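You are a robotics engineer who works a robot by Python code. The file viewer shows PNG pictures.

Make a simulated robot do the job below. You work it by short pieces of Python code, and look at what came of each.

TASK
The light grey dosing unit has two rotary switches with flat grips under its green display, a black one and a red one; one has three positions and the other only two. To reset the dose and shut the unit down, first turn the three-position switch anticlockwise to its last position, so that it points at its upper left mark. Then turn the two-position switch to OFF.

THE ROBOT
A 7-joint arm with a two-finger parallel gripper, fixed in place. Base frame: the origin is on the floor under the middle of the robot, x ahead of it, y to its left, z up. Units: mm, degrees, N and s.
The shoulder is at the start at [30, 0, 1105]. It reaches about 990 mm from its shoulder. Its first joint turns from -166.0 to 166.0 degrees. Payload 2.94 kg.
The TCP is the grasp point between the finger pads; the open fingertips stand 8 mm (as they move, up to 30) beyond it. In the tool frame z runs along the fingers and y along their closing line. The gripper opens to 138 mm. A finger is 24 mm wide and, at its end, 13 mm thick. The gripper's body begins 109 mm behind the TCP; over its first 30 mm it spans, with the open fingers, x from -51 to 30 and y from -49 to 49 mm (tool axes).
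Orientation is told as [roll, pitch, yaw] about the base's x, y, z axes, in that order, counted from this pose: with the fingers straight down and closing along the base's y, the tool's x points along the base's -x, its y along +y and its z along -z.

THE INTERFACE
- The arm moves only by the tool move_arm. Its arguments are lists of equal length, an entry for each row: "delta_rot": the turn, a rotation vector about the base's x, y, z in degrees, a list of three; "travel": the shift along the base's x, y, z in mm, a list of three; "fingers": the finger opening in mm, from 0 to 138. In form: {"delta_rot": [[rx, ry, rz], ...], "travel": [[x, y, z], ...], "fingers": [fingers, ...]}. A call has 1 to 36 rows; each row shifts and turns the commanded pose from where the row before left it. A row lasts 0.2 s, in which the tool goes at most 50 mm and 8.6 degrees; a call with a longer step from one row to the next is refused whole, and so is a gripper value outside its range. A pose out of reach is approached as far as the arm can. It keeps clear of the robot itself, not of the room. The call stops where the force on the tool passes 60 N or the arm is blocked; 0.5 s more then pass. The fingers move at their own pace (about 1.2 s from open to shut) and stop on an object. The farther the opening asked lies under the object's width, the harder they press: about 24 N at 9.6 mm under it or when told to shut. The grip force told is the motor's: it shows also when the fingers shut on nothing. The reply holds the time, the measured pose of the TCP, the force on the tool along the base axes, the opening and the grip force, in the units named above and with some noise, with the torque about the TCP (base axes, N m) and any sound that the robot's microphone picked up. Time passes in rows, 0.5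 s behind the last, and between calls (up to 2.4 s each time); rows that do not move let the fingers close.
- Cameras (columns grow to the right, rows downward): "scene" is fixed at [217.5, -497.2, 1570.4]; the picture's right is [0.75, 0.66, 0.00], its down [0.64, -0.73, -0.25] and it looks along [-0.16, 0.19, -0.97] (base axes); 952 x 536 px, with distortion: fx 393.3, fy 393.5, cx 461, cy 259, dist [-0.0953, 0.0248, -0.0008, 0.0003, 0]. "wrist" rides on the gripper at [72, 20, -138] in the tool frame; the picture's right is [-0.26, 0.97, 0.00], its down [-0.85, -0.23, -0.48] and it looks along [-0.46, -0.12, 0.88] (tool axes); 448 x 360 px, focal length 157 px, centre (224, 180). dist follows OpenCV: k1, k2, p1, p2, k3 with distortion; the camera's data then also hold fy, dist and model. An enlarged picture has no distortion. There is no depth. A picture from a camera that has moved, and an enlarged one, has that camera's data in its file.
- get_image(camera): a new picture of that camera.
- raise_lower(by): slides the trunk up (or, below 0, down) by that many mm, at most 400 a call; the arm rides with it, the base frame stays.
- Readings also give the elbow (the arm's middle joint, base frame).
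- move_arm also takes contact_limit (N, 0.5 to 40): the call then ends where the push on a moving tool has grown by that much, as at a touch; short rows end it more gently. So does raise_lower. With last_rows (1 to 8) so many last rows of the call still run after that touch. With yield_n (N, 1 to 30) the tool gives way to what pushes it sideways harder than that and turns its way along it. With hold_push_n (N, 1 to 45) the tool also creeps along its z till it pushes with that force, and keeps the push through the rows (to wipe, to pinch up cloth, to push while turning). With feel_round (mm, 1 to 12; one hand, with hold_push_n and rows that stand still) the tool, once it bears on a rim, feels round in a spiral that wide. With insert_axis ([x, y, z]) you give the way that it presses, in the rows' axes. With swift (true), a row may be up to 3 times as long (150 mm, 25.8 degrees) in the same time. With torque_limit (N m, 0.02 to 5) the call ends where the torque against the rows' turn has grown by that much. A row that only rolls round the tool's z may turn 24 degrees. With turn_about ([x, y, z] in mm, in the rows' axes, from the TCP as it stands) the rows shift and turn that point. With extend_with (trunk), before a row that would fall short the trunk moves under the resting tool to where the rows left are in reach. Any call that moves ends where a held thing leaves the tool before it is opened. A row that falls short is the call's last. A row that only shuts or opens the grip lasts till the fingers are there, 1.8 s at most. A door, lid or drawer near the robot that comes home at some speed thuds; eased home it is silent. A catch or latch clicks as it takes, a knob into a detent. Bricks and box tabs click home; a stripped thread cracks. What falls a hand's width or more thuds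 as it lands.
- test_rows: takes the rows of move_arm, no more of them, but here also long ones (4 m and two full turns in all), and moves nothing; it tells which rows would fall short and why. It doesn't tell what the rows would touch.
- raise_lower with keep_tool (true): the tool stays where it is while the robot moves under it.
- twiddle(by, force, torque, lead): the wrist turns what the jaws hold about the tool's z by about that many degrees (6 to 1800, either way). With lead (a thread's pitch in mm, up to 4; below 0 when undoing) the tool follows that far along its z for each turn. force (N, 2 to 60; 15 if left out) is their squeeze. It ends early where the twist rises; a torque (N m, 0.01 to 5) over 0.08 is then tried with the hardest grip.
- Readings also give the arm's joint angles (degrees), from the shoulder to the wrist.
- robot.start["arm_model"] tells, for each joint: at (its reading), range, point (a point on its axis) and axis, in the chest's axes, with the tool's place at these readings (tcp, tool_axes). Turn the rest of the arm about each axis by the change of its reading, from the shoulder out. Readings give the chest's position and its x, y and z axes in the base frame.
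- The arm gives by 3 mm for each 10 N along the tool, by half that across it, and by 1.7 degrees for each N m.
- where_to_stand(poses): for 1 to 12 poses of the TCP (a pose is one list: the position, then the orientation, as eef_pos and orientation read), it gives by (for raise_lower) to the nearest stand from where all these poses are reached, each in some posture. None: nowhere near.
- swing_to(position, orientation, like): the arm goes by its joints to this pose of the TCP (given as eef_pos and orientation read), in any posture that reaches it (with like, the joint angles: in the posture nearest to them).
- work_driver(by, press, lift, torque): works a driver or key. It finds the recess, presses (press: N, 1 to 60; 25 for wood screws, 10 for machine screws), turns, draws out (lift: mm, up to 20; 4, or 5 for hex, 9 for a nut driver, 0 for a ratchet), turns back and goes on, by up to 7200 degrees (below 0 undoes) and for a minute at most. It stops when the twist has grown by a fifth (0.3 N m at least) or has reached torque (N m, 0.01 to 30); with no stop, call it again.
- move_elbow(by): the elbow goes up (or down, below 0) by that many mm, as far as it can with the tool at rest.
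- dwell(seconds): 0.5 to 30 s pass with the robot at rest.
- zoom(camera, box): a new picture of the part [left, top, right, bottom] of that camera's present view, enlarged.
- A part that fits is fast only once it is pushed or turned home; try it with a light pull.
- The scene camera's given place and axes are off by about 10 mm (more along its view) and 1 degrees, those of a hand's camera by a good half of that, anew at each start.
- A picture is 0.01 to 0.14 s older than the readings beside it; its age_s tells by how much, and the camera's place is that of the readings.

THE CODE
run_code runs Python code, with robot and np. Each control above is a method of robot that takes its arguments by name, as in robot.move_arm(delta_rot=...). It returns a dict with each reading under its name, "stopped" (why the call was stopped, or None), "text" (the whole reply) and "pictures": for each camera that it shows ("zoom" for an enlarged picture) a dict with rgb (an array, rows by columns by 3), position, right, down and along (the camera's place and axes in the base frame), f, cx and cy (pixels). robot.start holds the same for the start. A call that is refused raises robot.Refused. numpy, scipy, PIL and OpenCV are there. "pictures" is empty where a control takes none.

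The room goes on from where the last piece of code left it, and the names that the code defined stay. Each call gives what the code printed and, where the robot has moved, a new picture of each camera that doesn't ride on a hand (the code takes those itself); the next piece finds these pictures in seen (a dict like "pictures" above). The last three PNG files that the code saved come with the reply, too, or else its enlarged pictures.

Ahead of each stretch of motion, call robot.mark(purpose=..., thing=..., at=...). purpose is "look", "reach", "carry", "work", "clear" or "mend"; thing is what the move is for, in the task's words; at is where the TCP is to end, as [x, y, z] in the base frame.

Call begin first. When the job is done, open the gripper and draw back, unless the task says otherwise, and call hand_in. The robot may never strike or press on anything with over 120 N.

Request:
begin()

```text
The code runs in /workdir/runs/start0.
time_s: 0.0
eef_pos: [395.1, -338.9, 1181.9]
orientation: [0.0, 0.0, 0.0]
force: [0.3, -0.1, -0.2]
wrist_torque: [0.01, 0.01, -0.01]
opening: 137.9
gripper_force: 0.1
joint angles: [40.6, 18.6, -3.0, 73.8, 1.0, 87.7, -43.5]
elbow: [137.7, -98.2, 1437.4]
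trunk travel left (down, up): [-325.0, 129.0]
chest position: [0.7, 0.1, 1106.5]
chest axes: [[1.0, 0.0004, 0.0], [-0.0004, 1.0, 0.0], [0.0, 0.0, 1.0]]
at 0 s; pictures: scene
```

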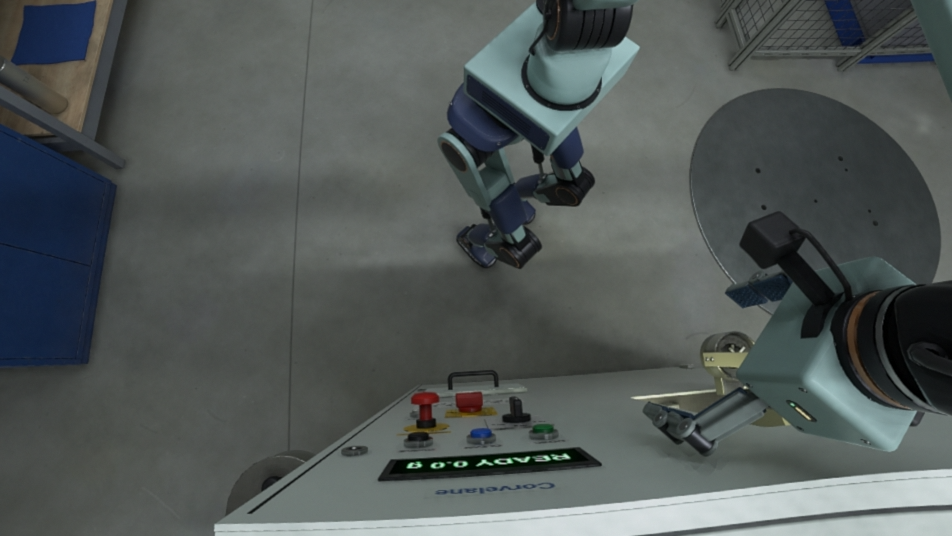

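```python
print(robot.start.keys())
print({k:v for k,v in robot.start.items() if k not in ('pictures','text')})
from PIL import Image
r=robot.zoom(camera="scene",box=[390,360,590,480])
z=r['pictures']['zoom']
print({k:v for k,v in z.items() if k!='rgb'}, z['rgb'].shape)
Image.fromarray(z['rgb']).save('z1.png')
Image.fromarray(z['rgb'][::-1,::-1]).save('z1r.png')
r=robot.get_image(camera="wrist")
w=r['pictures']['wrist']
print({k:v for k,v in w.items() if k!='rgb'})
Image.fromarray(w['rgb']).resize((896,720),Image.LANCZOS).save('w0.png')
```

```text
dict_keys(['stopped', 'text', 'time_s', 'eef_pos', 'orientation', 'force', 'wrist_torque', 'opening', 'gripper_force', 'joint angles', 'elbow', 'trunk travel left (down, up)', 'chest position', 'chest axes', 'pictures', 'arm_model'])
{'stopped': None, 'time_s': 0.0, 'eef_pos': [395.1, -338.9, 1181.9], 'orientation': [0.0, 0.0, 0.0], 'force': [0.3, -0.1, -0.2], 'wrist_torque': [0.01, 0.01, -0.01], 'opening': 137.9, 'gripper_force': 0.1, 'joint angles': [40.6, 18.6, -3.0, 73.8, 1.0, 87.7, -43.5], 'elbow': [137.7, -98.2, 1437.4], 'trunk travel left (down, up)': [-325.0, 129.0], 'chest position': [0.7, 0.1, 1106.5], 'chest axes': [[1.0, 0.0004, 0.0], [-0.0004, 1.0, 0.0], [0.0, 0.0, 1.0]], 'arm_model': {'at': [40.61, 18.56, -3.0, 73.77, 0.96, 87.69, -43.51], 'range': [[-164.0, 164.0], [-84.0, 118.0], [-147.0, 147.0], [2.0, 147.0], [-164.0, 164.0], [-115.0, 115.0], [-172.0, 172.0]], 'point': [[30.0, 0.0, -140.0], [30.0, 0.0, 0.0], [56.1, -22.4, 102.4], [140.4, -97.0, 330.4], [223.0, -174.6, 360.1], [395.5, -338.2, 350.5], [395.5, -338.2, 280.5]], 'axis': [[0.0, 0.0, -1.0], [0.6509, 0.7592, 0.0], [0.2416, -0.2072, 0.948], [0.6876, 0.7259, -0.0166], [0.7249, -0.6877, -0.0403], [0.6882, 0.7255, 0.0], [0.0001, 0.0, -1.0]], 'slides': [False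, False, False, False, False, False, False], 'tcp': [395.6, -338.3, 78.5], 'tool_axes': [[-1.0, -0.0004, -0.0001], [-0.0004, 1.0, 0.0], [0.0001, 0.0, -1.0]]}}
{'position': array([ 217.5, -497.2, 1570.4]), 'right': array([0.7532, 0.6578, 0.    ]), 'down': array([ 0.637 , -0.7294, -0.2492]), 'along': array([-0.1639,  0.1877, -0.9684]), 'f': 1644.7, 'cx': 348.8, 'cy': -425.3, 'age_s': 0.079} (537, 952, 3)
{'position': array([ 324. , -317.9, 1319.6]), 'right': array([ 2.617e-01,  9.652e-01, -2.000e-04]), 'down': array([ 0.8495, -0.2302,  0.4747]), 'along': array([ 0.4581, -0.1245, -0.8801]), 'f': 157.0, 'cx': 224.0, 'cy': 180.0, 'age_s': 0.025}
at 0 s; pictures: z1.png, z1r.png, w0.png
```

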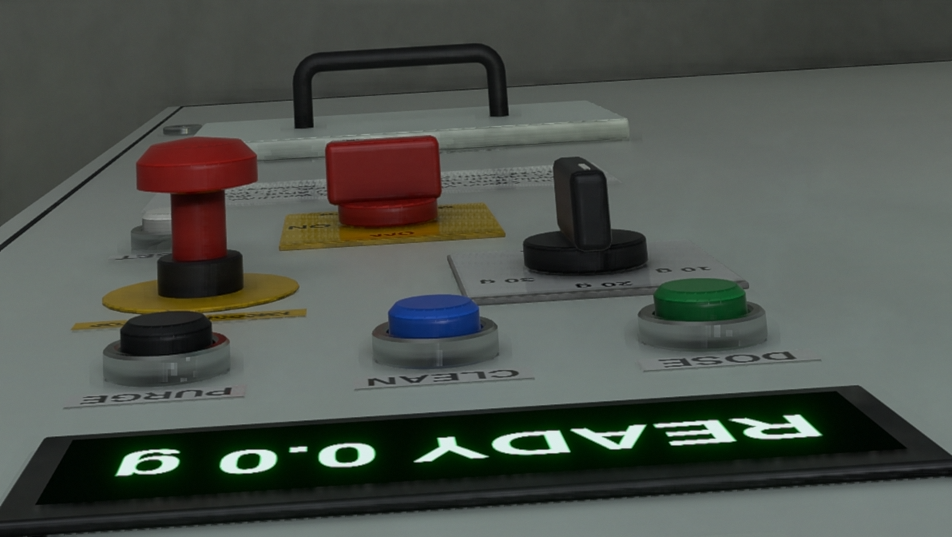

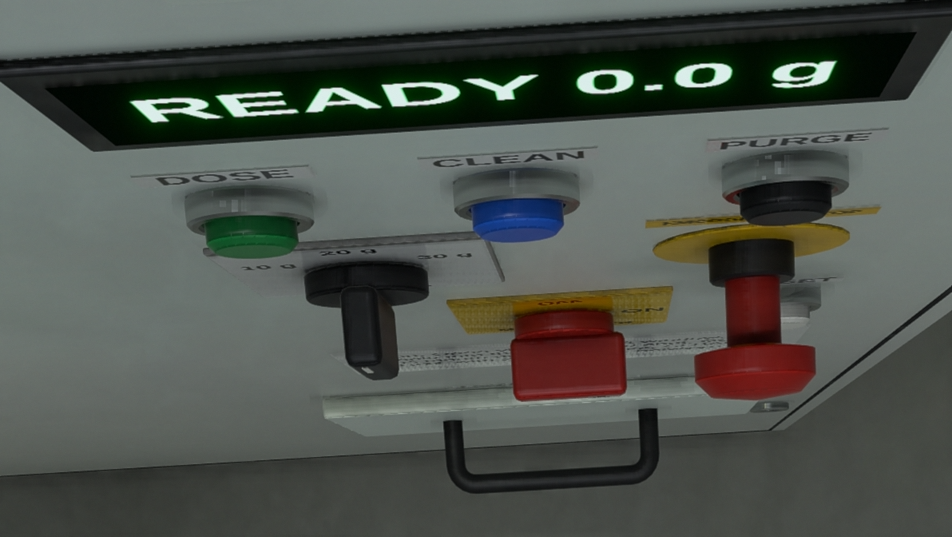

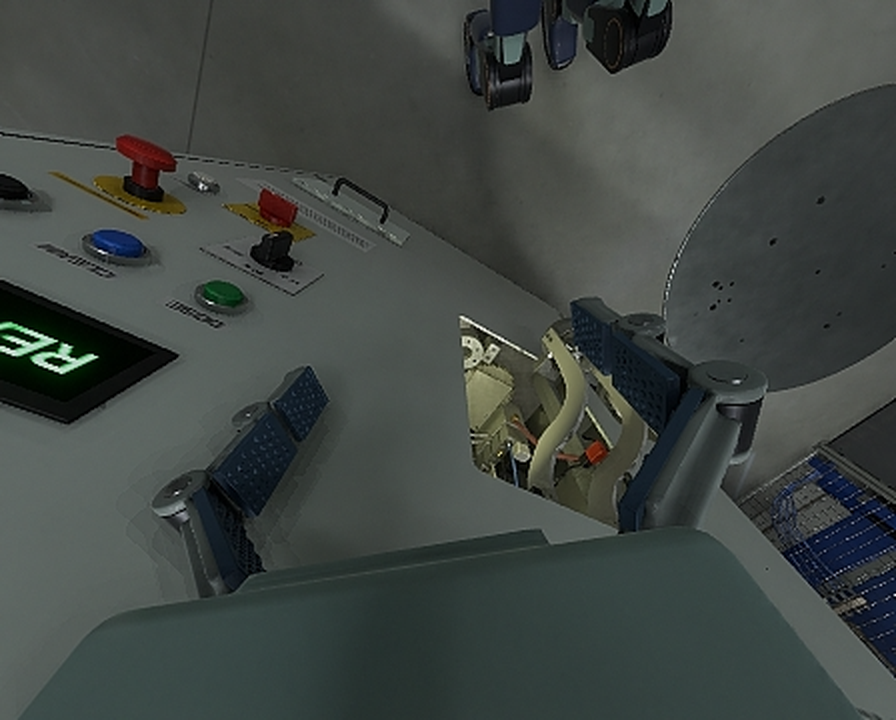

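```python
import pickle
P={}
def zz(name,cam,box):
    r=robot.zoom(camera=cam,box=box); z=r['pictures']['zoom']; P[name]=z
    Image.fromarray(z['rgb']).save(name+'.png'); print(name,{k:v for k,v in z.items() if k!='rgb'}, z['rgb'].shape)
    return z
zz('s_sw','scene',[440,380,560,448])
zz('w_sw','wrist',[90,70,180,160])
zz('w_all','wrist',[0,50,220,225])
```

```text
s_sw {'position': array([ 217.5, -497.2, 1570.4]), 'right': array([0.7532, 0.6578, 0.    ]), 'down': array([ 0.637 , -0.7294, -0.2492]), 'along': array([-0.1639,  0.1877, -0.9684]), 'f': 2921.0, 'cx': 177.8, 'cy': -907.5, 'age_s': 0.079} (537, 952, 3)
w_sw {'position': array([ 324. , -317.9, 1319.6]), 'right': array([ 2.617e-01,  9.652e-01, -2.000e-04]), 'down': array([ 0.8495, -0.2302,  0.4747]), 'along': array([ 0.4581, -0.1245, -0.8801]), 'f': 628.1, 'cx': 580.0, 'cy': 440.0, 'age_s': 0.025} (360, 448, 3)
w_all {'position': array([ 324. , -317.9, 1319.6]), 'right': array([ 2.617e-01,  9.652e-01, -2.000e-04]), 'down': array([ 0.8495, -0.2302,  0.4747]), 'along': array([ 0.4581, -0.1245, -0.8801]), 'f': 319.7, 'cx': 456.1, 'cy': 266.5, 'age_s': 0.025} (360, 448, 3)
at 0 s; pictures: s_sw.png, w_sw.png, w_all.png
```

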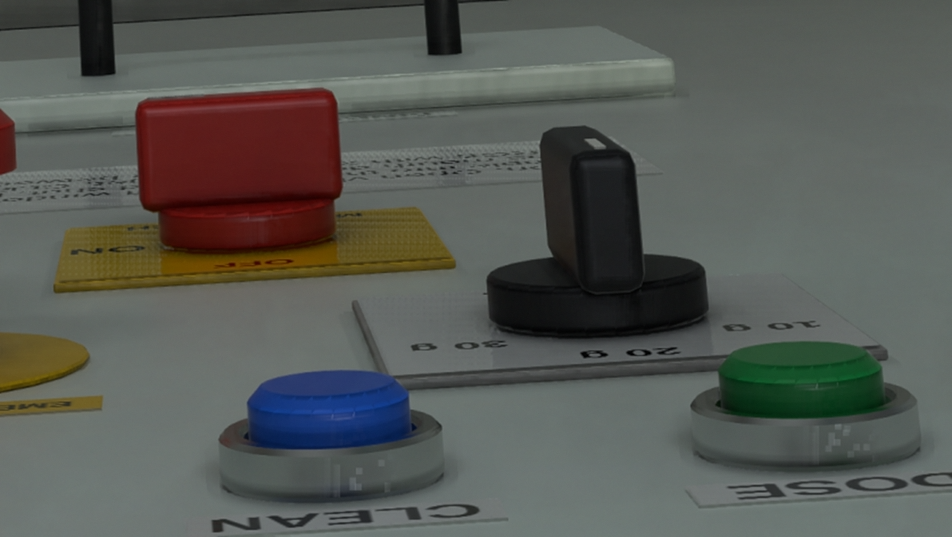

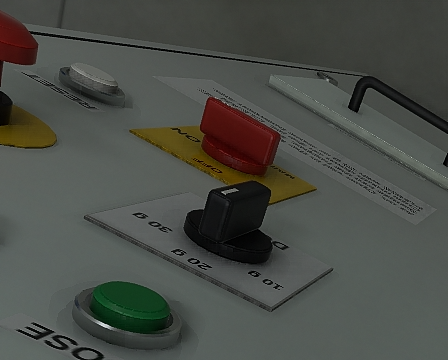

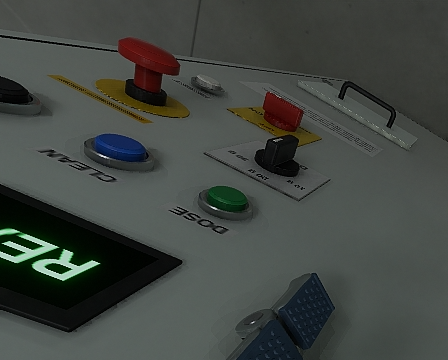

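```python
zz('w_b','wrist',[122,106,176,149])
zz('w_r','wrist',[109,87,163,130])
for n in ['w_b','w_r']:
    Image.fromarray(P[n]['rgb']).resize((896,720),Image.LANCZOS).save(n+'.png')
zz('s_all','scene',[360,360,620,506])
```

```text
w_b {'position': array([ 324. , -317.9, 1319.6]), 'right': array([ 2.617e-01,  9.652e-01, -2.000e-04]), 'down': array([ 0.8495, -0.2302,  0.4747]), 'along': array([ 0.4581, -0.1245, -0.8801]), 'f': 1302.7, 'cx': 846.2, 'cy': 615.6, 'age_s': 0.025} (360, 448, 3)
w_r {'position': array([ 324. , -317.9, 1319.6]), 'right': array([ 2.617e-01,  9.652e-01, -2.000e-04]), 'down': array([ 0.8495, -0.2302,  0.4747]), 'along': array([ 0.4581, -0.1245, -0.8801]), 'f': 1302.7, 'cx': 954.1, 'cy': 773.2, 'age_s': 0.025} (360, 448, 3)
s_all {'position': array([ 217.5, -497.2, 1570.4]), 'right': array([0.7532, 0.6578, 0.    ]), 'down': array([ 0.637 , -0.7294, -0.2492]), 'along': array([-0.1639,  0.1877, -0.9684]), 'f': 1331.8, 'cx': 371.3, 'cy': -344.4, 'age_s': 0.079} (537, 952, 3)
at 0 s; pictures: w_b.png, w_r.png, s_all.png
```

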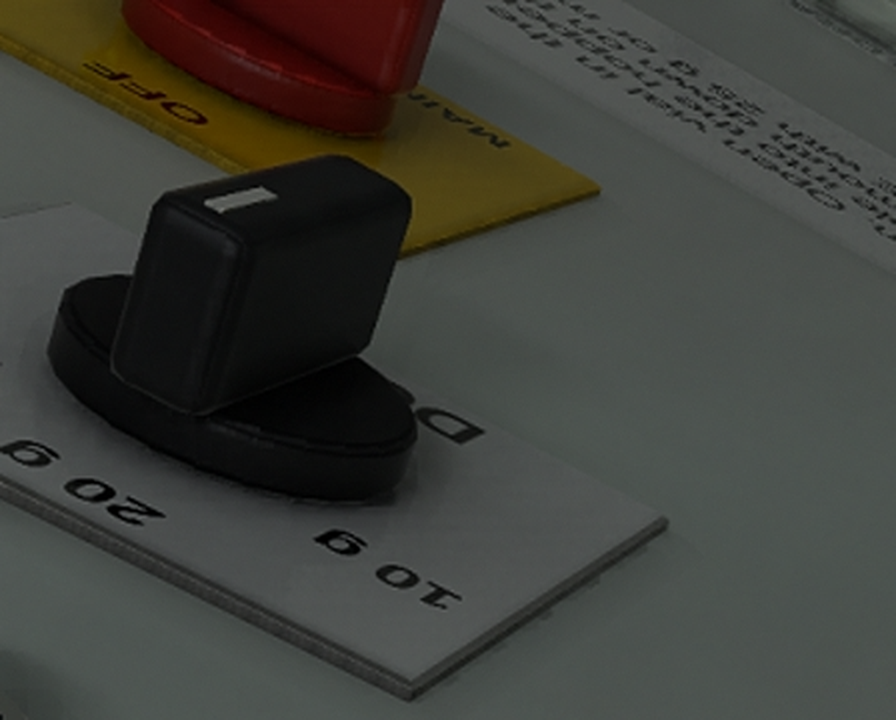

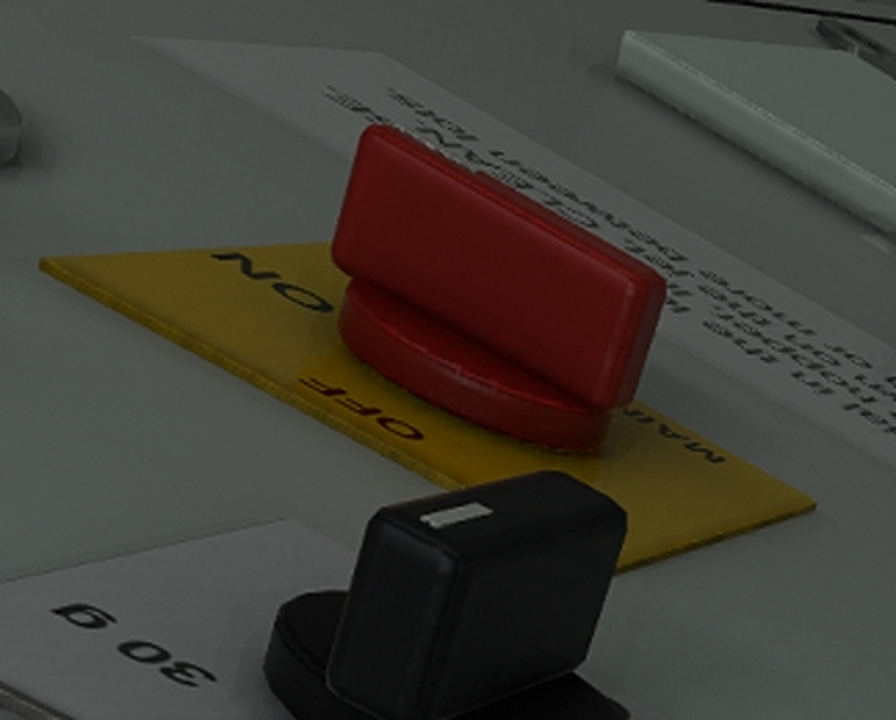

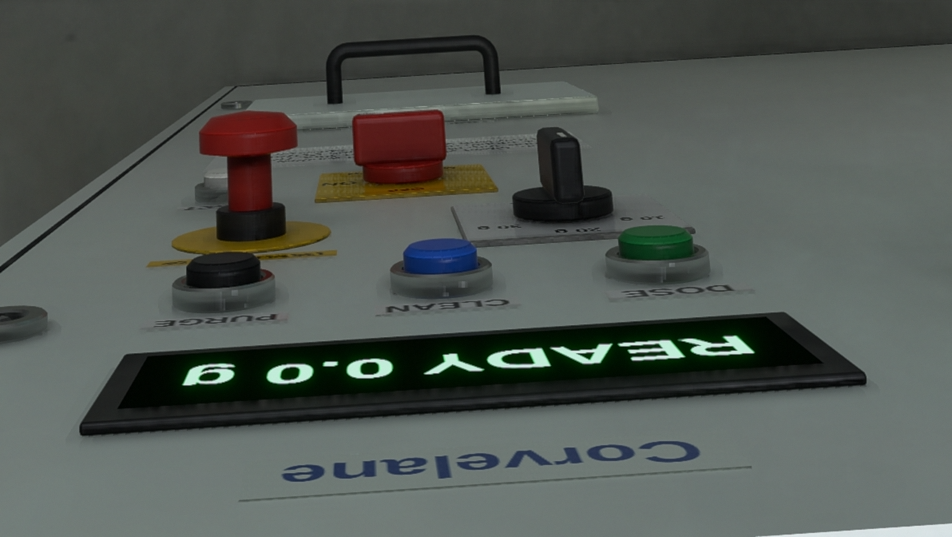

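```python
def ray(p,u,v):
    d=p['along']+p['right']*(u-p['cx'])/p['f']+p['down']*(v-p['cy'])/p['f']
    return np.array(p['position'],float),d/np.linalg.norm(d)
def tri(obs):
    A=np.zeros((3,3));b=np.zeros(3);R=[]
    for n,u,v in obs:
        o,d=ray(P[n],u,v);M=np.eye(3)-np.outer(d,d);A+=M;b+=M@o;R.append((o,M))
    x=np.linalg.solve(A,b)
    return x,[round(float(np.linalg.norm(M@(x-o))),1) for o,M in R]
pts={
'bmark':[('s_sw',595,143),('w_b',120,100)],
'bpl_ul':[('s_sw',885,347),('w_b',205.5,343)],
'bpl_ur':[('s_sw',387,378),('w_sw',84,216)],
'ypl_ur':[('s_sw',55,286),('w_r',20,130)],
'ypl_ll':[('s_sw',417,207),('w_r',407.5,252.5)],
'green':[('s_sw',802,356),('w_sw',131,298)],
'blue':[('s_sw',327,384),('w_all',119,143)],
'disp_ll':[('s_all',782,312),('w_all',182,260)],
'20g':[('s_sw',637,352),('w_b',55,250)],
'red_ur':[('s_sw',140,100),('w_r',185,66)],
'red_ul':[('s_sw',333,92),('w_r',320,142)],
'hatch_ur':[('s_all',215,118),('w_sw',270,75)],
}
T={}
for k,o in pts.items():
    x,e=tri(o);T[k]=x;print(k,x.round(1),e)
```

```text
bmark [ 313.8 -487.8  999.8] [3.2, 3.2]
bpl_ul [ 366.8 -480.6 1029.1] [2.2, 2.2]
bpl_ur [ 306.6 -541.7 1026.1] [3.2, 3.2]
ypl_ur [ 262.7 -586.4  891. ] [4.4, 4.4]
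ypl_ll [ 323.3 -525.2  808.2] [5.1, 5.1]
green [ 340.3 -491.9 1093.3] [1.9, 1.9]
blue [ 289.8 -543.1 1090.9] [3.0, 3.0]
disp_ll [ 361.6 -485.6 1161.7] [0.8, 0.8]
20g [ 338.9 -510.1 1016.3] [3.4, 3.4]
red_ur [ 254.2 -548.7  853.6] [5.8, 5.8]
red_ul [ 285.8 -517.2  856.7] [4.9, 4.9]
hatch_ur [ 196.  -647.3  493.5] [11.2, 11.2]
at 0 s; pictures: none, as the robot has not moved
```

```python
from scipy.spatial.transform import Rotation as Rot
from scipy.optimize import least_squares
R0=np.diag([-1.,1,-1])
def ori2R(o): return Rot.from_euler('xyz',o,degrees=True).as_matrix()@R0
def R2ori(R): return Rot.from_matrix(R@R0.T).as_euler('xyz',degrees=True)
def proj(p,X,dp=np.zeros(3),dr=np.zeros(3)):
    Rm=np.array([p['right'],p['down'],p['along']])@Rot.from_rotvec(np.radians(dr)).as_matrix().T
    c=Rm@(np.asarray(X)-p['position']-dp)
    return np.array([p['cx']+p['f']*c[0]/c[2],p['cy']+p['f']*c[1]/c[2]])
keys=[k for k in pts if k!='hatch_ur']
plane=['bpl_ul','bpl_ur','ypl_ur','ypl_ll','20g']
def res(x):
    out=[];cs=x[:6];cw=x[6:12];az,d=x[12:14];X=dict(zip(keys,x[14:].reshape(-1,3)))
    for k in keys:
        for n,u,v in pts[k]:
            c=cs if n[0]=='s' else cw
            out+=list((proj(P[n],X[k],c[:3],c[3:])-[u,v])/(P[n]['f']/1000*1.5+0.5))
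    out+=list(cs[:3]/7)+list(cs[3:]/0.7)+list(cw[:3]/3.5)+list(cw[3:]/0.4)
    nn=np.array([np.cos(az),np.sin(az),0])
    for k in plane: out.append((X[k]@nn-d)/0.5)
    out+=[(X['bpl_ul'][2]-X['bpl_ur'][2])/0.5,(X['green'][2]-X['blue'][2])/0.5,(X['red_ul'][2]-X['red_ur'][2])/1]
    return np.array(out)
x0=np.r_[np.zeros(12),np.radians(135),-600,np.concatenate([T[k] for k in keys])]
s=least_squares(res,x0);print(s.cost,s.x[:12].round(2),np.degrees(s.x[12]),s.x[13])
X=dict(zip(keys,s.x[14:].reshape(-1,3)))
az=s.x[12];n=np.array([np.cos(az),np.sin(az),0]);rt=np.cross([0,0,1],n)
print(n,rt)
for k in keys: print(k,X[k].round(1),'right %.1f up %.1f out %.1f'%(X[k]@rt,X[k][2],X[k]@n-s.x[13]))
am=robot.start['arm_model']
def fk(q,chest=np.array(robot.start['chest position'])):
    Rm=np.eye(3);t=np.zeros(3);pp=[]
    for i in range(7):
        a=np.array(am['axis'][i]);p=np.array(am['point'][i]);pp.append(Rm@p+t+chest)
        Ri=Rot.from_rotvec(a/np.linalg.norm(a)*np.radians(q[i]-am['at'][i])).as_matrix()
        t=t+Rm@(p-Ri@p);Rm=Rm@Ri
    return Rm@np.array(am['tcp'])+t+chest,Rm@np.array(am['tool_axes']).T,pp
print(fk(robot.start['joint angles'])[:2])
```

```text
3.619381125511878 [-1.42 -5.09 -4.54 -0.22 -0.45  0.29  0.35  1.27  1.14  0.12  0.34 -0.11] 134.8695589264642 -605.5291270657581
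[-0.70549513  0.70871477  0.        ] [-0.70871477 -0.70549513  0.        ]
bmark [ 314.7 -493.4  988.7] right 125.1 up 988.7 out 33.9
bpl_ul [ 369.3 -486.6 1017.2] right 81.5 up 1017.2 out 0.1
bpl_ur [ 307.3 -548.3 1017.2] right 169.0 up 1017.2 out 0.1
ypl_ur [ 262.7 -592.9  881.1] right 232.1 up 881.1 out 0.0
ypl_ll [ 324.9 -531.1  792.6] right 144.5 up 792.6 out -0.1
green [ 341.6 -497.8 1085.1] right 109.1 up 1085.1 out 11.8
blue [ 290.  -549.  1085.1] right 181.8 up 1085.1 out 11.8
disp_ll [ 363.1 -491.4 1155.7] right 89.3 up 1155.7 out 1.0
20g [ 340.5 -515.7 1006.6] right 122.5 up 1006.6 out -0.2
red_ur [ 254.5 -554.8  842. ] right 211.0 up 842.0 out 32.9
red_ul [ 286.3 -523.4  842.1] right 166.4 up 842.1 out 32.6
(array([ 396.39867634, -337.91287256, 1184.46886059]), array([[-9.99999915e-01, -3.62395849e-04, -4.56849538e-04],
       [-3.63053632e-04,  9.99998976e-01,  1.44052138e-03],
       [ 4.56327031e-04,  1.44072711e-03, -9.99998863e-01]]))
at 0 s; pictures: none, as the robot has not moved
```

```python
D=s.x[13];up=np.array([0,0,1.])
def pan(r,z,o): return rt*r+up*z+n*(D+o)
def Rtool(roll):
    # roll: anticlockwise seen from the front; 0 = camera below
    zt=-n;xt=-up;yt=np.cross(zt,xt)
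    return Rot.from_rotvec(n*np.radians(roll)).as_matrix()@np.array([xt,yt,zt]).T
lo=np.array(am['range'])[:,0];hi=np.array(am['range'])[:,1]
def ikstep(q,p,R,chest=np.array(robot.start['chest position'])):
    q=np.array(q,float)
    for it in range(30):
        p0,Ra,_=fk(q,chest)
        e=np.r_[p-p0,300*Rot.from_matrix(R@Ra.T).as_rotvec()]
        if np.linalg.norm(e)<0.1:break
        J=np.zeros((6,7))
        for i in range(7):
            q2=q.copy();q2[i]+=0.01;p1,Rb,_=fk(q2,chest)
            J[:,i]=np.r_[p1-p0,300*Rot.from_matrix(Rb@Ra.T).as_rotvec()]/0.01
        q=np.clip(q+J.T@np.linalg.solve(J@J.T+0.01*np.eye(6),e),lo,hi)
    return q,np.linalg.norm(e)
def simpath(q,way,N=15):
    p,R,_=fk(q)
    for p1,R1 in way:
        rv=Rot.from_matrix(R1@R.T).as_rotvec()
        for k in range(1,N+1):
            q,e=ikstep(q,p+(p1-p)*k/N,Rot.from_rotvec(rv*k/N).as_matrix()@R)
        p,R=p1,R1;print(p.round(),q.round(),round(e,1),'elbow',fk(q)[2][3].round())
    return q
q0=robot.start['joint angles']
for a,b in [(0,90),(0,-90),(180,90),(-180,-90)]:
    print(a,b)
    simpath(q0,[(pan(125,975,100),Rtool(a)),(pan(125,975,20),Rtool(a)),(pan(125,975,20),Rtool(a+45)),(pan(125,975,70),Rtool(a+45)),(pan(188,837,70),Rtool(b)),(pan(188,837,20),Rtool(b)),(pan(188,837,20),Rtool(b+90)),(pan(188,837,120),Rtool(b+90))])
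```

```text
0 90
[ 268. -446.  975.] [  59.   50.  -19.  143.  153.  107. -172.] 0.1 elbow [ 172. -261. 1313.]
[ 324. -503.  975.] [  56.   49.  -16.  132.  159.   94. -169.] 0.0 elbow [ 186. -250. 1317.]
[ 324. -503.  975.] [  23.   67.  -50.  134.  164.  101. -172.] 111.4 elbow [ 333. -157. 1227.]
[ 289. -468.  975.] [  25.   68.  -50.  141.  164.  110. -172.] 112.1 elbow [ 331. -166. 1222.]
[ 245. -512.  837.] [  14.  100.  -49.  140.  164.  106. -172.] 389.8 elbow [ 365. -108. 1021.]
[ 280. -548.  837.] [  11.  103.  -54.  134.  164.   98. -172.] 373.6 elbow [ 365.  -91. 1004.]
[ 280. -548.  837.] [-164.  118.   57.  129.  164.   17. -126.] 348.2 elbow [-274.   58.  921.]
[ 209. -477.  837.] [-164.  118.   52.  129.  164.    5. -125.] 187.5 elbow [-273.   59.  919.]
0 -90
[ 268. -446.  975.] [  59.   50.  -19.  143.  153.  107. -172.] 0.1 elbow [ 172. -261. 1313.]
[ 324. -503.  975.] [  56.   49.  -16.  132.  159.   94. -169.] 0.0 elbow [ 186. -250. 1317.]
[ 324. -503.  975.] [  23.   67.  -50.  134.  164.  101. -172.] 111.4 elbow [ 333. -157. 1227.]
[ 289. -468.  975.] [  25.   68.  -50.  141.  164.  110. -172.] 112.1 elbow [ 331. -166. 1222.]
[ 245. -512.  837.] [ 79.  72.  -6. 119. 143. 103. -92.] 0.0 elbow [  95. -347. 1185.]
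[ 280. -548.  837.] [ 77.  72.  -4. 113. 147.  96. -89.] 0.0 elbow [ 108. -344. 1188.]
[ 280. -548.  837.] [  56.   77.  -24.  113.  164.  105. -160.] 0.1 elbow [ 218. -304. 1160.]
[ 209. -477.  837.] [  69.   77.  -20.  124.  150.  115. -172.] 14.3 elbow [ 151. -337. 1158.]
180 90
[ 268. -446.  975.] [  10.   96.  -63.  143. -159.  111.   78.] 0.0 elbow [ 377.  -91. 1056.]
[ 324. -503.  975.] [   8.   94.  -67.  132. -164.   97.   76.] 0.0 elbow [ 381.  -81. 1071.]
[ 324. -503.  975.] [   2.  110.  -75.  132. -155.   91.   47.] 0.1 elbow [364. -46. 974.]
[ 289. -468.  975.] [   2.  111.  -71.  139. -151.   98.   49.] 0.0 elbow [361. -42. 965.]
[ 245. -512.  837.] [  32.   97.  -47.  119. -164.  113.  145.] 0.1 elbow [ 319. -206. 1036.]
[ 280. -548.  837.] [  29.   97.  -50.  113. -164.  105.  146.] 0.1 elbow [ 327. -196. 1040.]
[ 280. -548.  837.] [  15.  118.  -63.  113. -144.   93.   79.] 0.1 elbow [ 323. -108.  924.]
[ 209. -477.  837.] [  17.  118.  -53.  124. -140.  110.   80.] 0.1 elbow [ 317. -119.  919.]
-180 -90
[ 268. -446.  975.] [  10.   96.  -63.  143. -159.  111.   78.] 0.0 elbow [ 377.  -91. 1056.]
[ 324. -503.  975.] [   8.   94.  -67.  132. -164.   97.   76.] 0.0 elbow [ 381.  -81. 1071.]
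[ 324. -503.  975.] [   2.  110.  -75.  132. -155.   91.   47.] 0.1 elbow [364. -46. 974.]
[ 289. -468.  975.] [   2.  111.  -71.  139. -151.   98.   49.] 0.0 elbow [361. -42. 965.]
[ 245. -512.  837.] [  15.  118.  -58.  119. -142.  101.  -10.] 0.1 elbow [ 322. -109.  921.]
[ 280. -548.  837.] [  16.  116.  -62.  113. -145.   94.  -12.] 0.0 elbow [ 326. -114.  932.]
[ 280. -548.  837.] [  15.  118.  -63.  113. -144.   93. -101.] 0.1 elbow [ 323. -108.  924.]
[ 209. -477.  837.] [  17.  118.  -53.  124. -140.  110. -100.] 0.1 elbow [ 317. -118.  919.]
at 0 s; pictures: none, as the robot has not moved
```

```python
def rows_from(poses,p,R):
    tr=[];dr=[]
    for p1,R1 in poses:
        tr.append((p1-p).tolist());dr.append(np.degrees(Rot.from_matrix(R1@R.T).as_rotvec()).tolist());p,R=p1,R1
    return dr,tr
def ease(N,k=0.2):
    t=(np.arange(N)+0.5)/N;v=np.minimum(1,np.minimum(t,1-t)/k);return np.cumsum(v)/v.sum()
pS=np.array(robot.start['eef_pos']);RS=ori2R(robot.start['orientation'])
pPre=pan(125.2,975,105)
azT=np.degrees(np.arctan2(-n[1],-n[0]))
def appr(t):
    p=pS+(pPre-pS)*t+n*22*np.sin(np.pi*t)
    a_pl=np.degrees(np.arctan2(p[1],p[0]-30))
    w=np.clip((t-0.5)/0.5,0,1);w=w*w*(3-2*w)
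    a=a_pl*(1-w)+azT*w
    a0=np.degrees(np.arctan2(pS[1],pS[0]-30))
    R=Rot.from_euler('ZYZ',[a,-90*t,-a0*(1-t)],degrees=True).as_matrix()@R0
    return p,R
print(np.abs(appr(0)[1]-RS).max(),np.abs(appr(1)[1]-Rtool(0)).max())
poses=[appr(t) for t in ease(17,0.15)]
dr,tr=rows_from(poses,pS,RS)
print(np.linalg.norm(dr,axis=1).round(1),np.linalg.norm(tr,axis=1).round(1))
q=q0
for p,R in poses:
    q,e=ikstep(q,p,R);print(p.round(),round(p@n-D),q.round(),round(e,1))
qPre=q
for b in (90,-90):
    way=[(pan(125,975,44),Rtool(0)),(pan(125,975,44),Rtool(45)),(pan(125,975,85),Rtool(45)),(pan(188,837,85),Rtool(b)),(pan(188,837,44),Rtool(b)),(pan(188,837,44),Rtool(b+45)),(pan(188,837,44),Rtool(b+90)),(pan(188,837,120),Rtool(b+90))]
    simpath(qPre,way)
    d2,t2=rows_from(poses+way,pS,RS)
    r=robot.test_rows(delta_rot=d2,travel=t2,fingers=[45]*len(d2));print(b,r['text'])
```

```text
0.0 1.6653345369377348e-16
[1.5 4.4 7.4 7.5 7.5 7.5 7.5 7.5 7.4 7.  6.7 6.7 6.9 7.  6.8 4.1 1.3] [ 3.8 11.3 18.8 19.1 18.9 18.7 18.6 18.4 18.3 18.3 18.3 18.3 18.4 18.5
 18.2 10.9  3.6]
[ 393. -340. 1179.] 88 [ 41.  17.  -3.  77.   1.  85. -43.] 0.0
[ 385. -342. 1171.] 91 [ 41.  14.  -4.  83.   1.  78. -41.] 0.0
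[ 373. -346. 1157.] 97 [ 41.   8.  -5.  93.   1.  68. -38.] 0.0
[ 361. -350. 1143.] 102 [ 41.   3.  -5. 102.   0.  57. -35.] 0.0
[ 350. -355. 1128.] 107 [ 42.  -1.  -6. 111.  -0.  46. -32.] 0.0
[ 339. -360. 1114.] 112 [ 42.  -4.  -7. 119.  -1.  35. -28.] 0.0
[ 329. -365. 1100.] 115 [ 44.  -7.  -7. 127.  -2.  24. -24.] 0.0
[ 319. -372. 1086.] 117 [ 46.  -8.  -6. 134.  -4.  12. -19.] 0.1
[ 310. -379. 1071.] 118 [ 53.  -7.  -1. 140.  -5.  -1. -15.] 0.0
[ 302. -387. 1057.] 119 [ 52.  -4.  -4. 146.  -5. -16. -13.] 0.1
[ 294. -396. 1043.] 118 [ 52.   1.  -8. 147. -10. -32.  -8.] 38.0
[ 287. -405. 1029.] 116 [ 54.   8. -10. 147. -16. -49.  -4.] 69.1
[ 281. -414. 1014.] 114 [ 58.  18. -12. 147. -22. -66.  -1.] 69.6
[ 274. -425. 1000.] 111 [ 62.  30. -13. 147. -27. -83.   0.] 42.8
[ 269. -435.  986.] 108 [ 66.  41. -12. 147. -30. -96.   1.] 4.6
[ 265. -441.  978.] 106 [  68.   46.  -11.  145.  -32. -102.    1.] 0.0
[ 264. -443.  975.] 105 [  69.   48.  -11.  144.  -32. -104.    1.] 0.0
[ 308. -486.  975.] [ 66.  48.  -8. 135. -26. -95.   4.] 0.0 elbow [ 143. -266. 1324.]
[ 308. -486.  975.] [ 55.  50. -19. 135. -22. -99. -33.] 0.1 elbow [ 193. -247. 1315.]
[ 279. -457.  975.] [  56.   50.  -21.  141.  -25. -105.  -34.] 0.0 elbow [ 186. -253. 1312.]
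[ 234. -502.  837.] [  58.   79.  -26.  121.  -18. -115.  -71.] 1.9 elbow [ 209. -312. 1146.]
[ 263. -531.  837.] [  57.   77.  -25.  116.  -17. -108.  -70.] 0.0 elbow [ 216. -307. 1156.]
[ 263. -531.  837.] [  46.   83.  -35.  116.   -4. -111. -102.] 0.0 elbow [ 269. -271. 1119.]
[ 263. -531.  837.] [  35.   92.  -44.  116.    9. -110. -132.] 0.0 elbow [ 310. -226. 1069.]
[ 209. -477.  837.] [  23.  111.  -51.  124.   33. -115. -108.] 0.4 elbow [ 321. -154.  956.]
90 would fall short: row 11, 12, 13, 14, 15, 16, 17, 18, 19, 20, 21 (row 11: joint 4 at its end (1 is at the shoulder); short by 14.0 mm and 5.0 degrees; another posture of the arm reaches the last pose; with extend_with the robot looks for a place from which the rows are in reach)
[ 308. -486.  975.] [ 66.  48.  -8. 135. -26. -95.   4.] 0.0 elbow [ 143. -266. 1324.]
[ 308. -486.  975.] [ 55.  50. -19. 135. -22. -99. -33.] 0.1 elbow [ 193. -247. 1315.]
[ 279. -457.  975.] [  56.   50.  -21.  141.  -25. -105.  -34.] 0.0 elbow [ 186. -253. 1312.]
[ 234. -502.  837.] [ 95.  72.   7. 121. -48. -94.  76.] 0.0 elbow [   2. -352. 1184.]
[ 263. -531.  837.] [ 93.  72.   9. 116. -44. -90.  78.] 0.0 elbow [  17. -353. 1184.]
[ 263. -531.  837.] [ 83.  71.  -0. 116. -38. -96.  41.] 0.1 elbow [  74. -349. 1188.]
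[ 263. -531.  837.] [  72.   72.  -10.  116.  -30. -102.    5.] 0.1 elbow [ 134. -338. 1183.]
[ 209. -477.  837.] [  75.   75.  -15.  124.  -36. -113.    1.] 0.0 elbow [ 116. -346. 1169.]
-90 would fall short: row 11, 12, 13, 14, 15, 16, 17, 18, 19, 20, 21 (row 11: joint 4 at its end (1 is at the shoulder); short by 14.0 mm and 5.0 degrees; another posture of the arm reaches the last pose; with extend_with the robot looks for a place from which the rows are in reach)
at 0 s; pictures: scene
```

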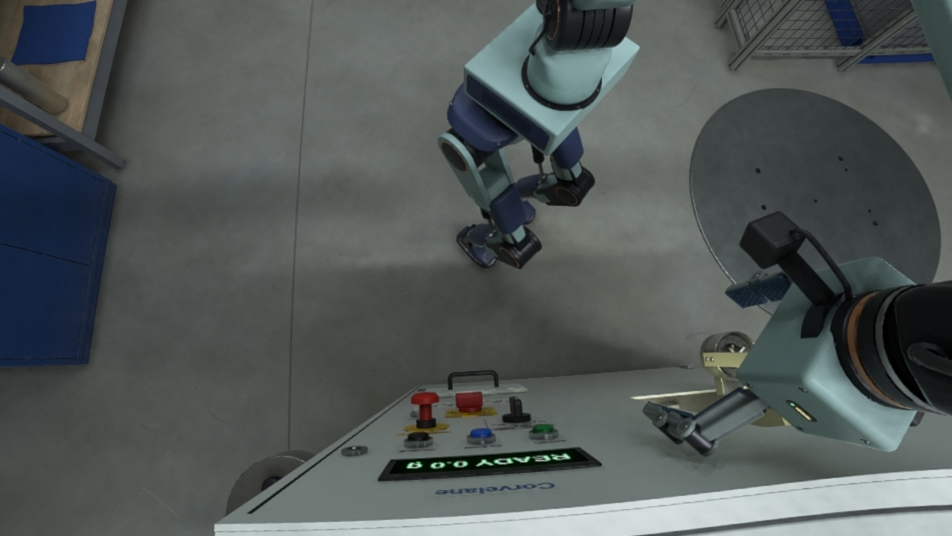

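```python
sh=np.array([30.7,0,1106.5])
for j4 in (140,143,145,147):
    qq=list(q0);qq[3]=j4;print(j4,np.linalg.norm(fk(qq)[2][5]-sh))
def sm(x): x=np.clip(x,0,1);return x*x*(3-2*x)
def mk(outE,zE,tp,w0,w1,bul,N=18):
    pE=pan(125.2,zE,outE);a0=np.degrees(np.arctan2(pS[1],pS[0]-30));L=[]
    for t in ease(N,0.15):
        u=min(1,t/tp);u=1-(1-u)**1.6
        p=pS+(pE-pS)*u+n*bul*np.sin(np.pi*u)
        a_pl=np.degrees(np.arctan2(p[1],p[0]-30));w=sm((t-w0)/(w1-w0))
        a=a_pl*(1-w)+azT*w
        L.append((p,Rot.from_euler('ZYZ',[a,-90*t,-a0*(1-t)],degrees=True).as_matrix()@R0))
    return L
poses=mk(76,973,0.9,0.42,0.85,14)
dr,tr=rows_from(poses,pS,RS)
print(np.linalg.norm(dr,axis=1).round(1),np.linalg.norm(tr,axis=1).round(1))
q=q0
for p,R in poses:
    q,e=ikstep(q,p,R);print(p.round(),round(p@rt),round(p@n-D),q.round(),round(e,1),round(np.linalg.norm(p-272*R[:,2]-sh)))
qPre=q
for b in (90,-90):
    way=[(pan(125,975,44),Rtool(0)),(pan(125,975,44),Rtool(45)),(pan(125,975,80),Rtool(45)),(pan(188,837,80),Rtool(b)),(pan(188,837,44),Rtool(b)),(pan(188,837,44),Rtool(b+45)),(pan(188,837,44),Rtool(b+90)),(pan(188,837,120),Rtool(b+90))]
    d2,t2=rows_from(poses+way,pS,RS)
    r=robot.test_rows(delta_rot=d2,travel=t2,fingers=[45]*len(d2));print(b,r['text'])
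print(r.keys())
```

```text
140 307.17668780998
143 290.2309097673749
145 278.8232649419775
147 267.33139442100105
[1.4 4.3 7.1 7.6 7.5 7.4 7.3 7.1 6.6 6.3 6.3 6.5 6.6 6.5 6.5 6.  3.6 1.2] [ 5.8 17.  27.3 28.  26.5 24.9 23.4 21.8 20.1 18.3 16.3 14.1 11.7  8.7
  4.8  0.2  0.   0. ]
[ 392. -341. 1177.] -37 87 [ 41.  17.  -3.  77.   1.  85. -43.] 0.0 599
[ 383. -347. 1164.] -27 89 [ 41.  14.  -4.  83.   1.  78. -42.] 0.0 577
[ 369. -357. 1143.] -10 92 [ 42.  10.  -5.  93.   1.  67. -39.] 0.0 540
[ 355. -367. 1121.] 7 95 [ 43.   6.  -6. 102.   1.  56. -36.] 0.0 500
[ 343. -378. 1100.] 24 96 [ 43.   4.  -7. 110.   1.  45. -33.] 0.0 462
[ 332. -389. 1081.] 39 95 [ 44.   2.  -8. 118.   1.  33. -30.] 0.0 426
[ 323. -400. 1063.] 54 94 [ 45.   1.  -9. 124.   1.  21. -28.] 0.0 392
[ 314. -411. 1046.] 67 92 [ 46.   2. -10. 130.   3.   9. -27.] 0.1 361
[ 307. -422. 1030.] 80 89 [ 68.   4.  11. 135.  -9.  -4. -14.] 0.0 333
[ 302. -432. 1016.] 91 87 [ 73.   7.  13. 139. -11. -17. -13.] 0.0 310
[ 297. -441. 1003.] 101 84 [ 77.  12.  13. 142. -16. -31. -11.] 0.0 294
[ 292. -449.  992.] 110 81 [ 80.  18.  12. 144. -22. -44. -10.] 0.1 286
[ 289. -456.  984.] 117 79 [ 83.  25.  11. 144. -27. -56.  -9.] 0.0 285
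[ 286. -461.  977.] 122 77 [ 86.  32.  11. 143. -31. -67. -10.] 0.0 289
[ 285. -464.  973.] 125 76 [ 87.  39.  11. 142. -32. -77. -11.] 0.0 294
[ 285. -464.  973.] 125 76 [ 88.  44.  11. 141. -34. -85. -11.] 0.0 301
[ 285. -464.  973.] 125 76 [ 89.  47.  12. 140. -35. -90. -12.] 0.0 306
[ 285. -464.  973.] 125 76 [ 89.  48.  12. 140. -36. -91. -12.] 0.0 308
90 would fall short: row 26 (row 26: joint 6, 7 at its end (1 is at the shoulder); short by 10.0 mm and 0.0 degrees; another posture of the arm reaches the last pose; with extend_with the robot looks for a place from which the rows are in reach)
-90 every row is in reach
dict_keys(['stopped', 'text', 'every row is in reach', 'pictures'])
at 0 s; pictures: scene
```

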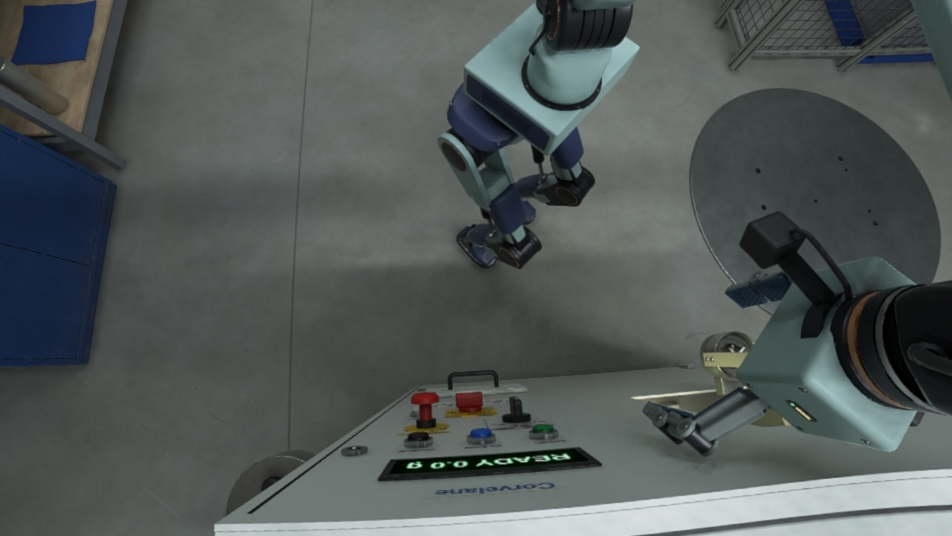

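```python
poses=mk(84,974,1.0,0.42,0.85,12)
dr,tr=rows_from(poses,pS,RS)
print([round(np.linalg.norm(p-272*R[:,2]-sh)) for p,R in poses])
b=-90
way=[(pan(125,975,44),Rtool(0)),(pan(125,975,44),Rtool(45)),(pan(125,975,80),Rtool(45)),(pan(188,837,80),Rtool(b)),(pan(188,837,44),Rtool(b)),(pan(188,837,44),Rtool(b+45)),(pan(188,837,44),Rtool(b+90)),(pan(188,837,120),Rtool(b+90))]
d2,t2=rows_from(poses+way,pS,RS)
r=robot.test_rows(delta_rot=d2,travel=t2,fingers=[45]*len(d2));print(r['text'])
if 'every row is in reach' in r['text']:
    robot.mark(purpose="reach",thing="three-position switch (black)",at=poses[-1][0].round(1).tolist())
    r=robot.move_arm(delta_rot=dr,travel=tr,fingers=[45]*len(dr));print(r['text']);last=r
    w=robot.get_image(camera='wrist')['pictures']['wrist'];P['w1']=w
    print({k:v for k,v in w.items() if k!='rgb'})
    Image.fromarray(w['rgb']).resize((1120,900),Image.LANCZOS).save('w1.png')
```

```text
[600, 578, 542, 503, 465, 429, 393, 361, 331, 305, 286, 275, 273, 276, 283, 292, 299, 302]
every row is in reach
time_s: 4.9
eef_pos: [279.1, -457.8, 975.5]
orientation: [-66.1, -89.8, 20.9]
force: [0.3, 0.7, -0.3]
wrist_torque: [-0.02, -0.01, -0.01]
opening: 44.4
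gripper_force: 0.0
joint angles: [94.5, 48.4, 16.1, 141.3, -37.5, -89.3, -14.8]
elbow: [19.0, -290.3, 1319.3]
joints allow a turn about the tool's z of: [280.0, -270.0]
trunk travel left (down, up): [-325.0, 129.0]
chest position: [0.7, 0.0, 1106.3]
chest axes: [[1.0, 0.0, 0.0], [0.0, 1.0, 0.0001], [0.0, -0.0001, 1.0]]
{'position': array([ 193.9, -345.4,  902.3]), 'right': array([0.684 , 0.6816, 0.26  ]), 'down': array([-0.4976,  0.1754,  0.8494]), 'along': array([ 0.5333, -0.7104,  0.4591]), 'f': 157.0, 'cx': 224.0, 'cy': 180.0, 'age_s': 0.015}
at 5 s; pictures: scene, w1.png
```

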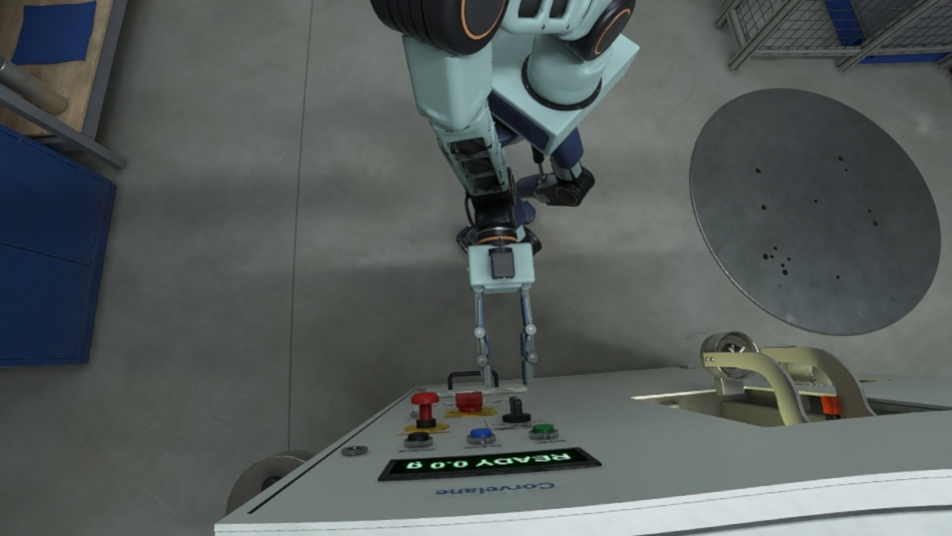

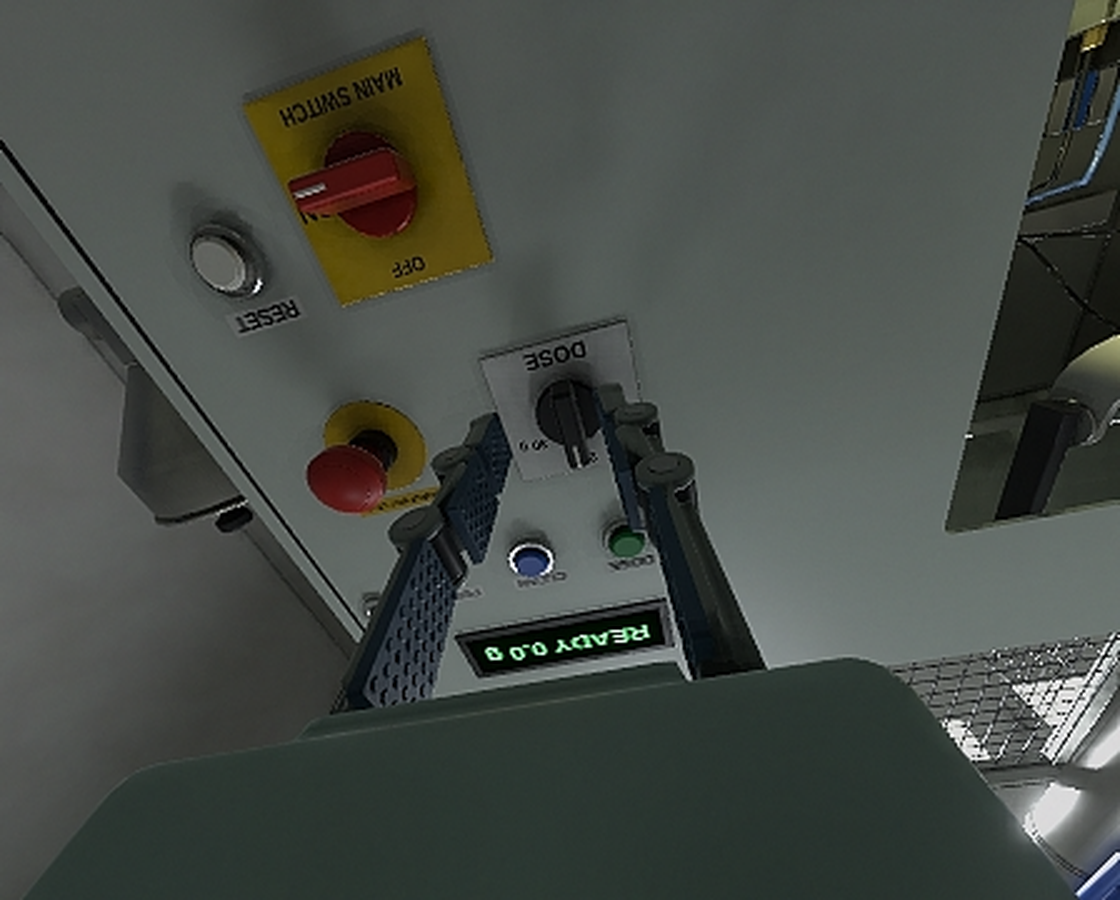

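```python
def zz2(name,cam,box):
    z=zz(name,cam,box)
    if cam=='wrist': Image.fromarray(z['rgb']).resize((896,720),Image.LANCZOS).save(name+'.png')
zz2('v_b','wrist',[178,122,274,199])
zz2('v_r','wrist',[78,10,222,126])
zz2('s_f','scene',[430,340,590,430])
```

```text
v_b {'position': array([ 193.9, -345.4,  902.3]), 'right': array([0.684 , 0.6816, 0.26  ]), 'down': array([-0.4976,  0.1754,  0.8494]), 'along': array([ 0.5333, -0.7104,  0.4591]), 'f': 732.8, 'cx': 214.7, 'cy': 271.0, 'age_s': 0.015} (360, 448, 3)
v_r {'position': array([ 193.9, -345.4,  902.3]), 'right': array([0.684 , 0.6816, 0.26  ]), 'down': array([-0.4976,  0.1754,  0.8494]), 'along': array([ 0.5333, -0.7104,  0.4591]), 'f': 487.3, 'cx': 453.7, 'cy': 527.6, 'age_s': 0.015} (360, 448, 3)
s_f {'position': array([ 217.5, -497.2, 1570.4]), 'right': array([0.7532, 0.6578, 0.    ]), 'down': array([ 0.637 , -0.7294, -0.2492]), 'along': array([-0.1639,  0.1877, -0.9684]), 'f': 2231.2, 'cx': 189.3, 'cy': -461.7, 'age_s': 0.103} (537, 952, 3)
at 5 s; pictures: v_b.png, v_r.png, s_f.png
```

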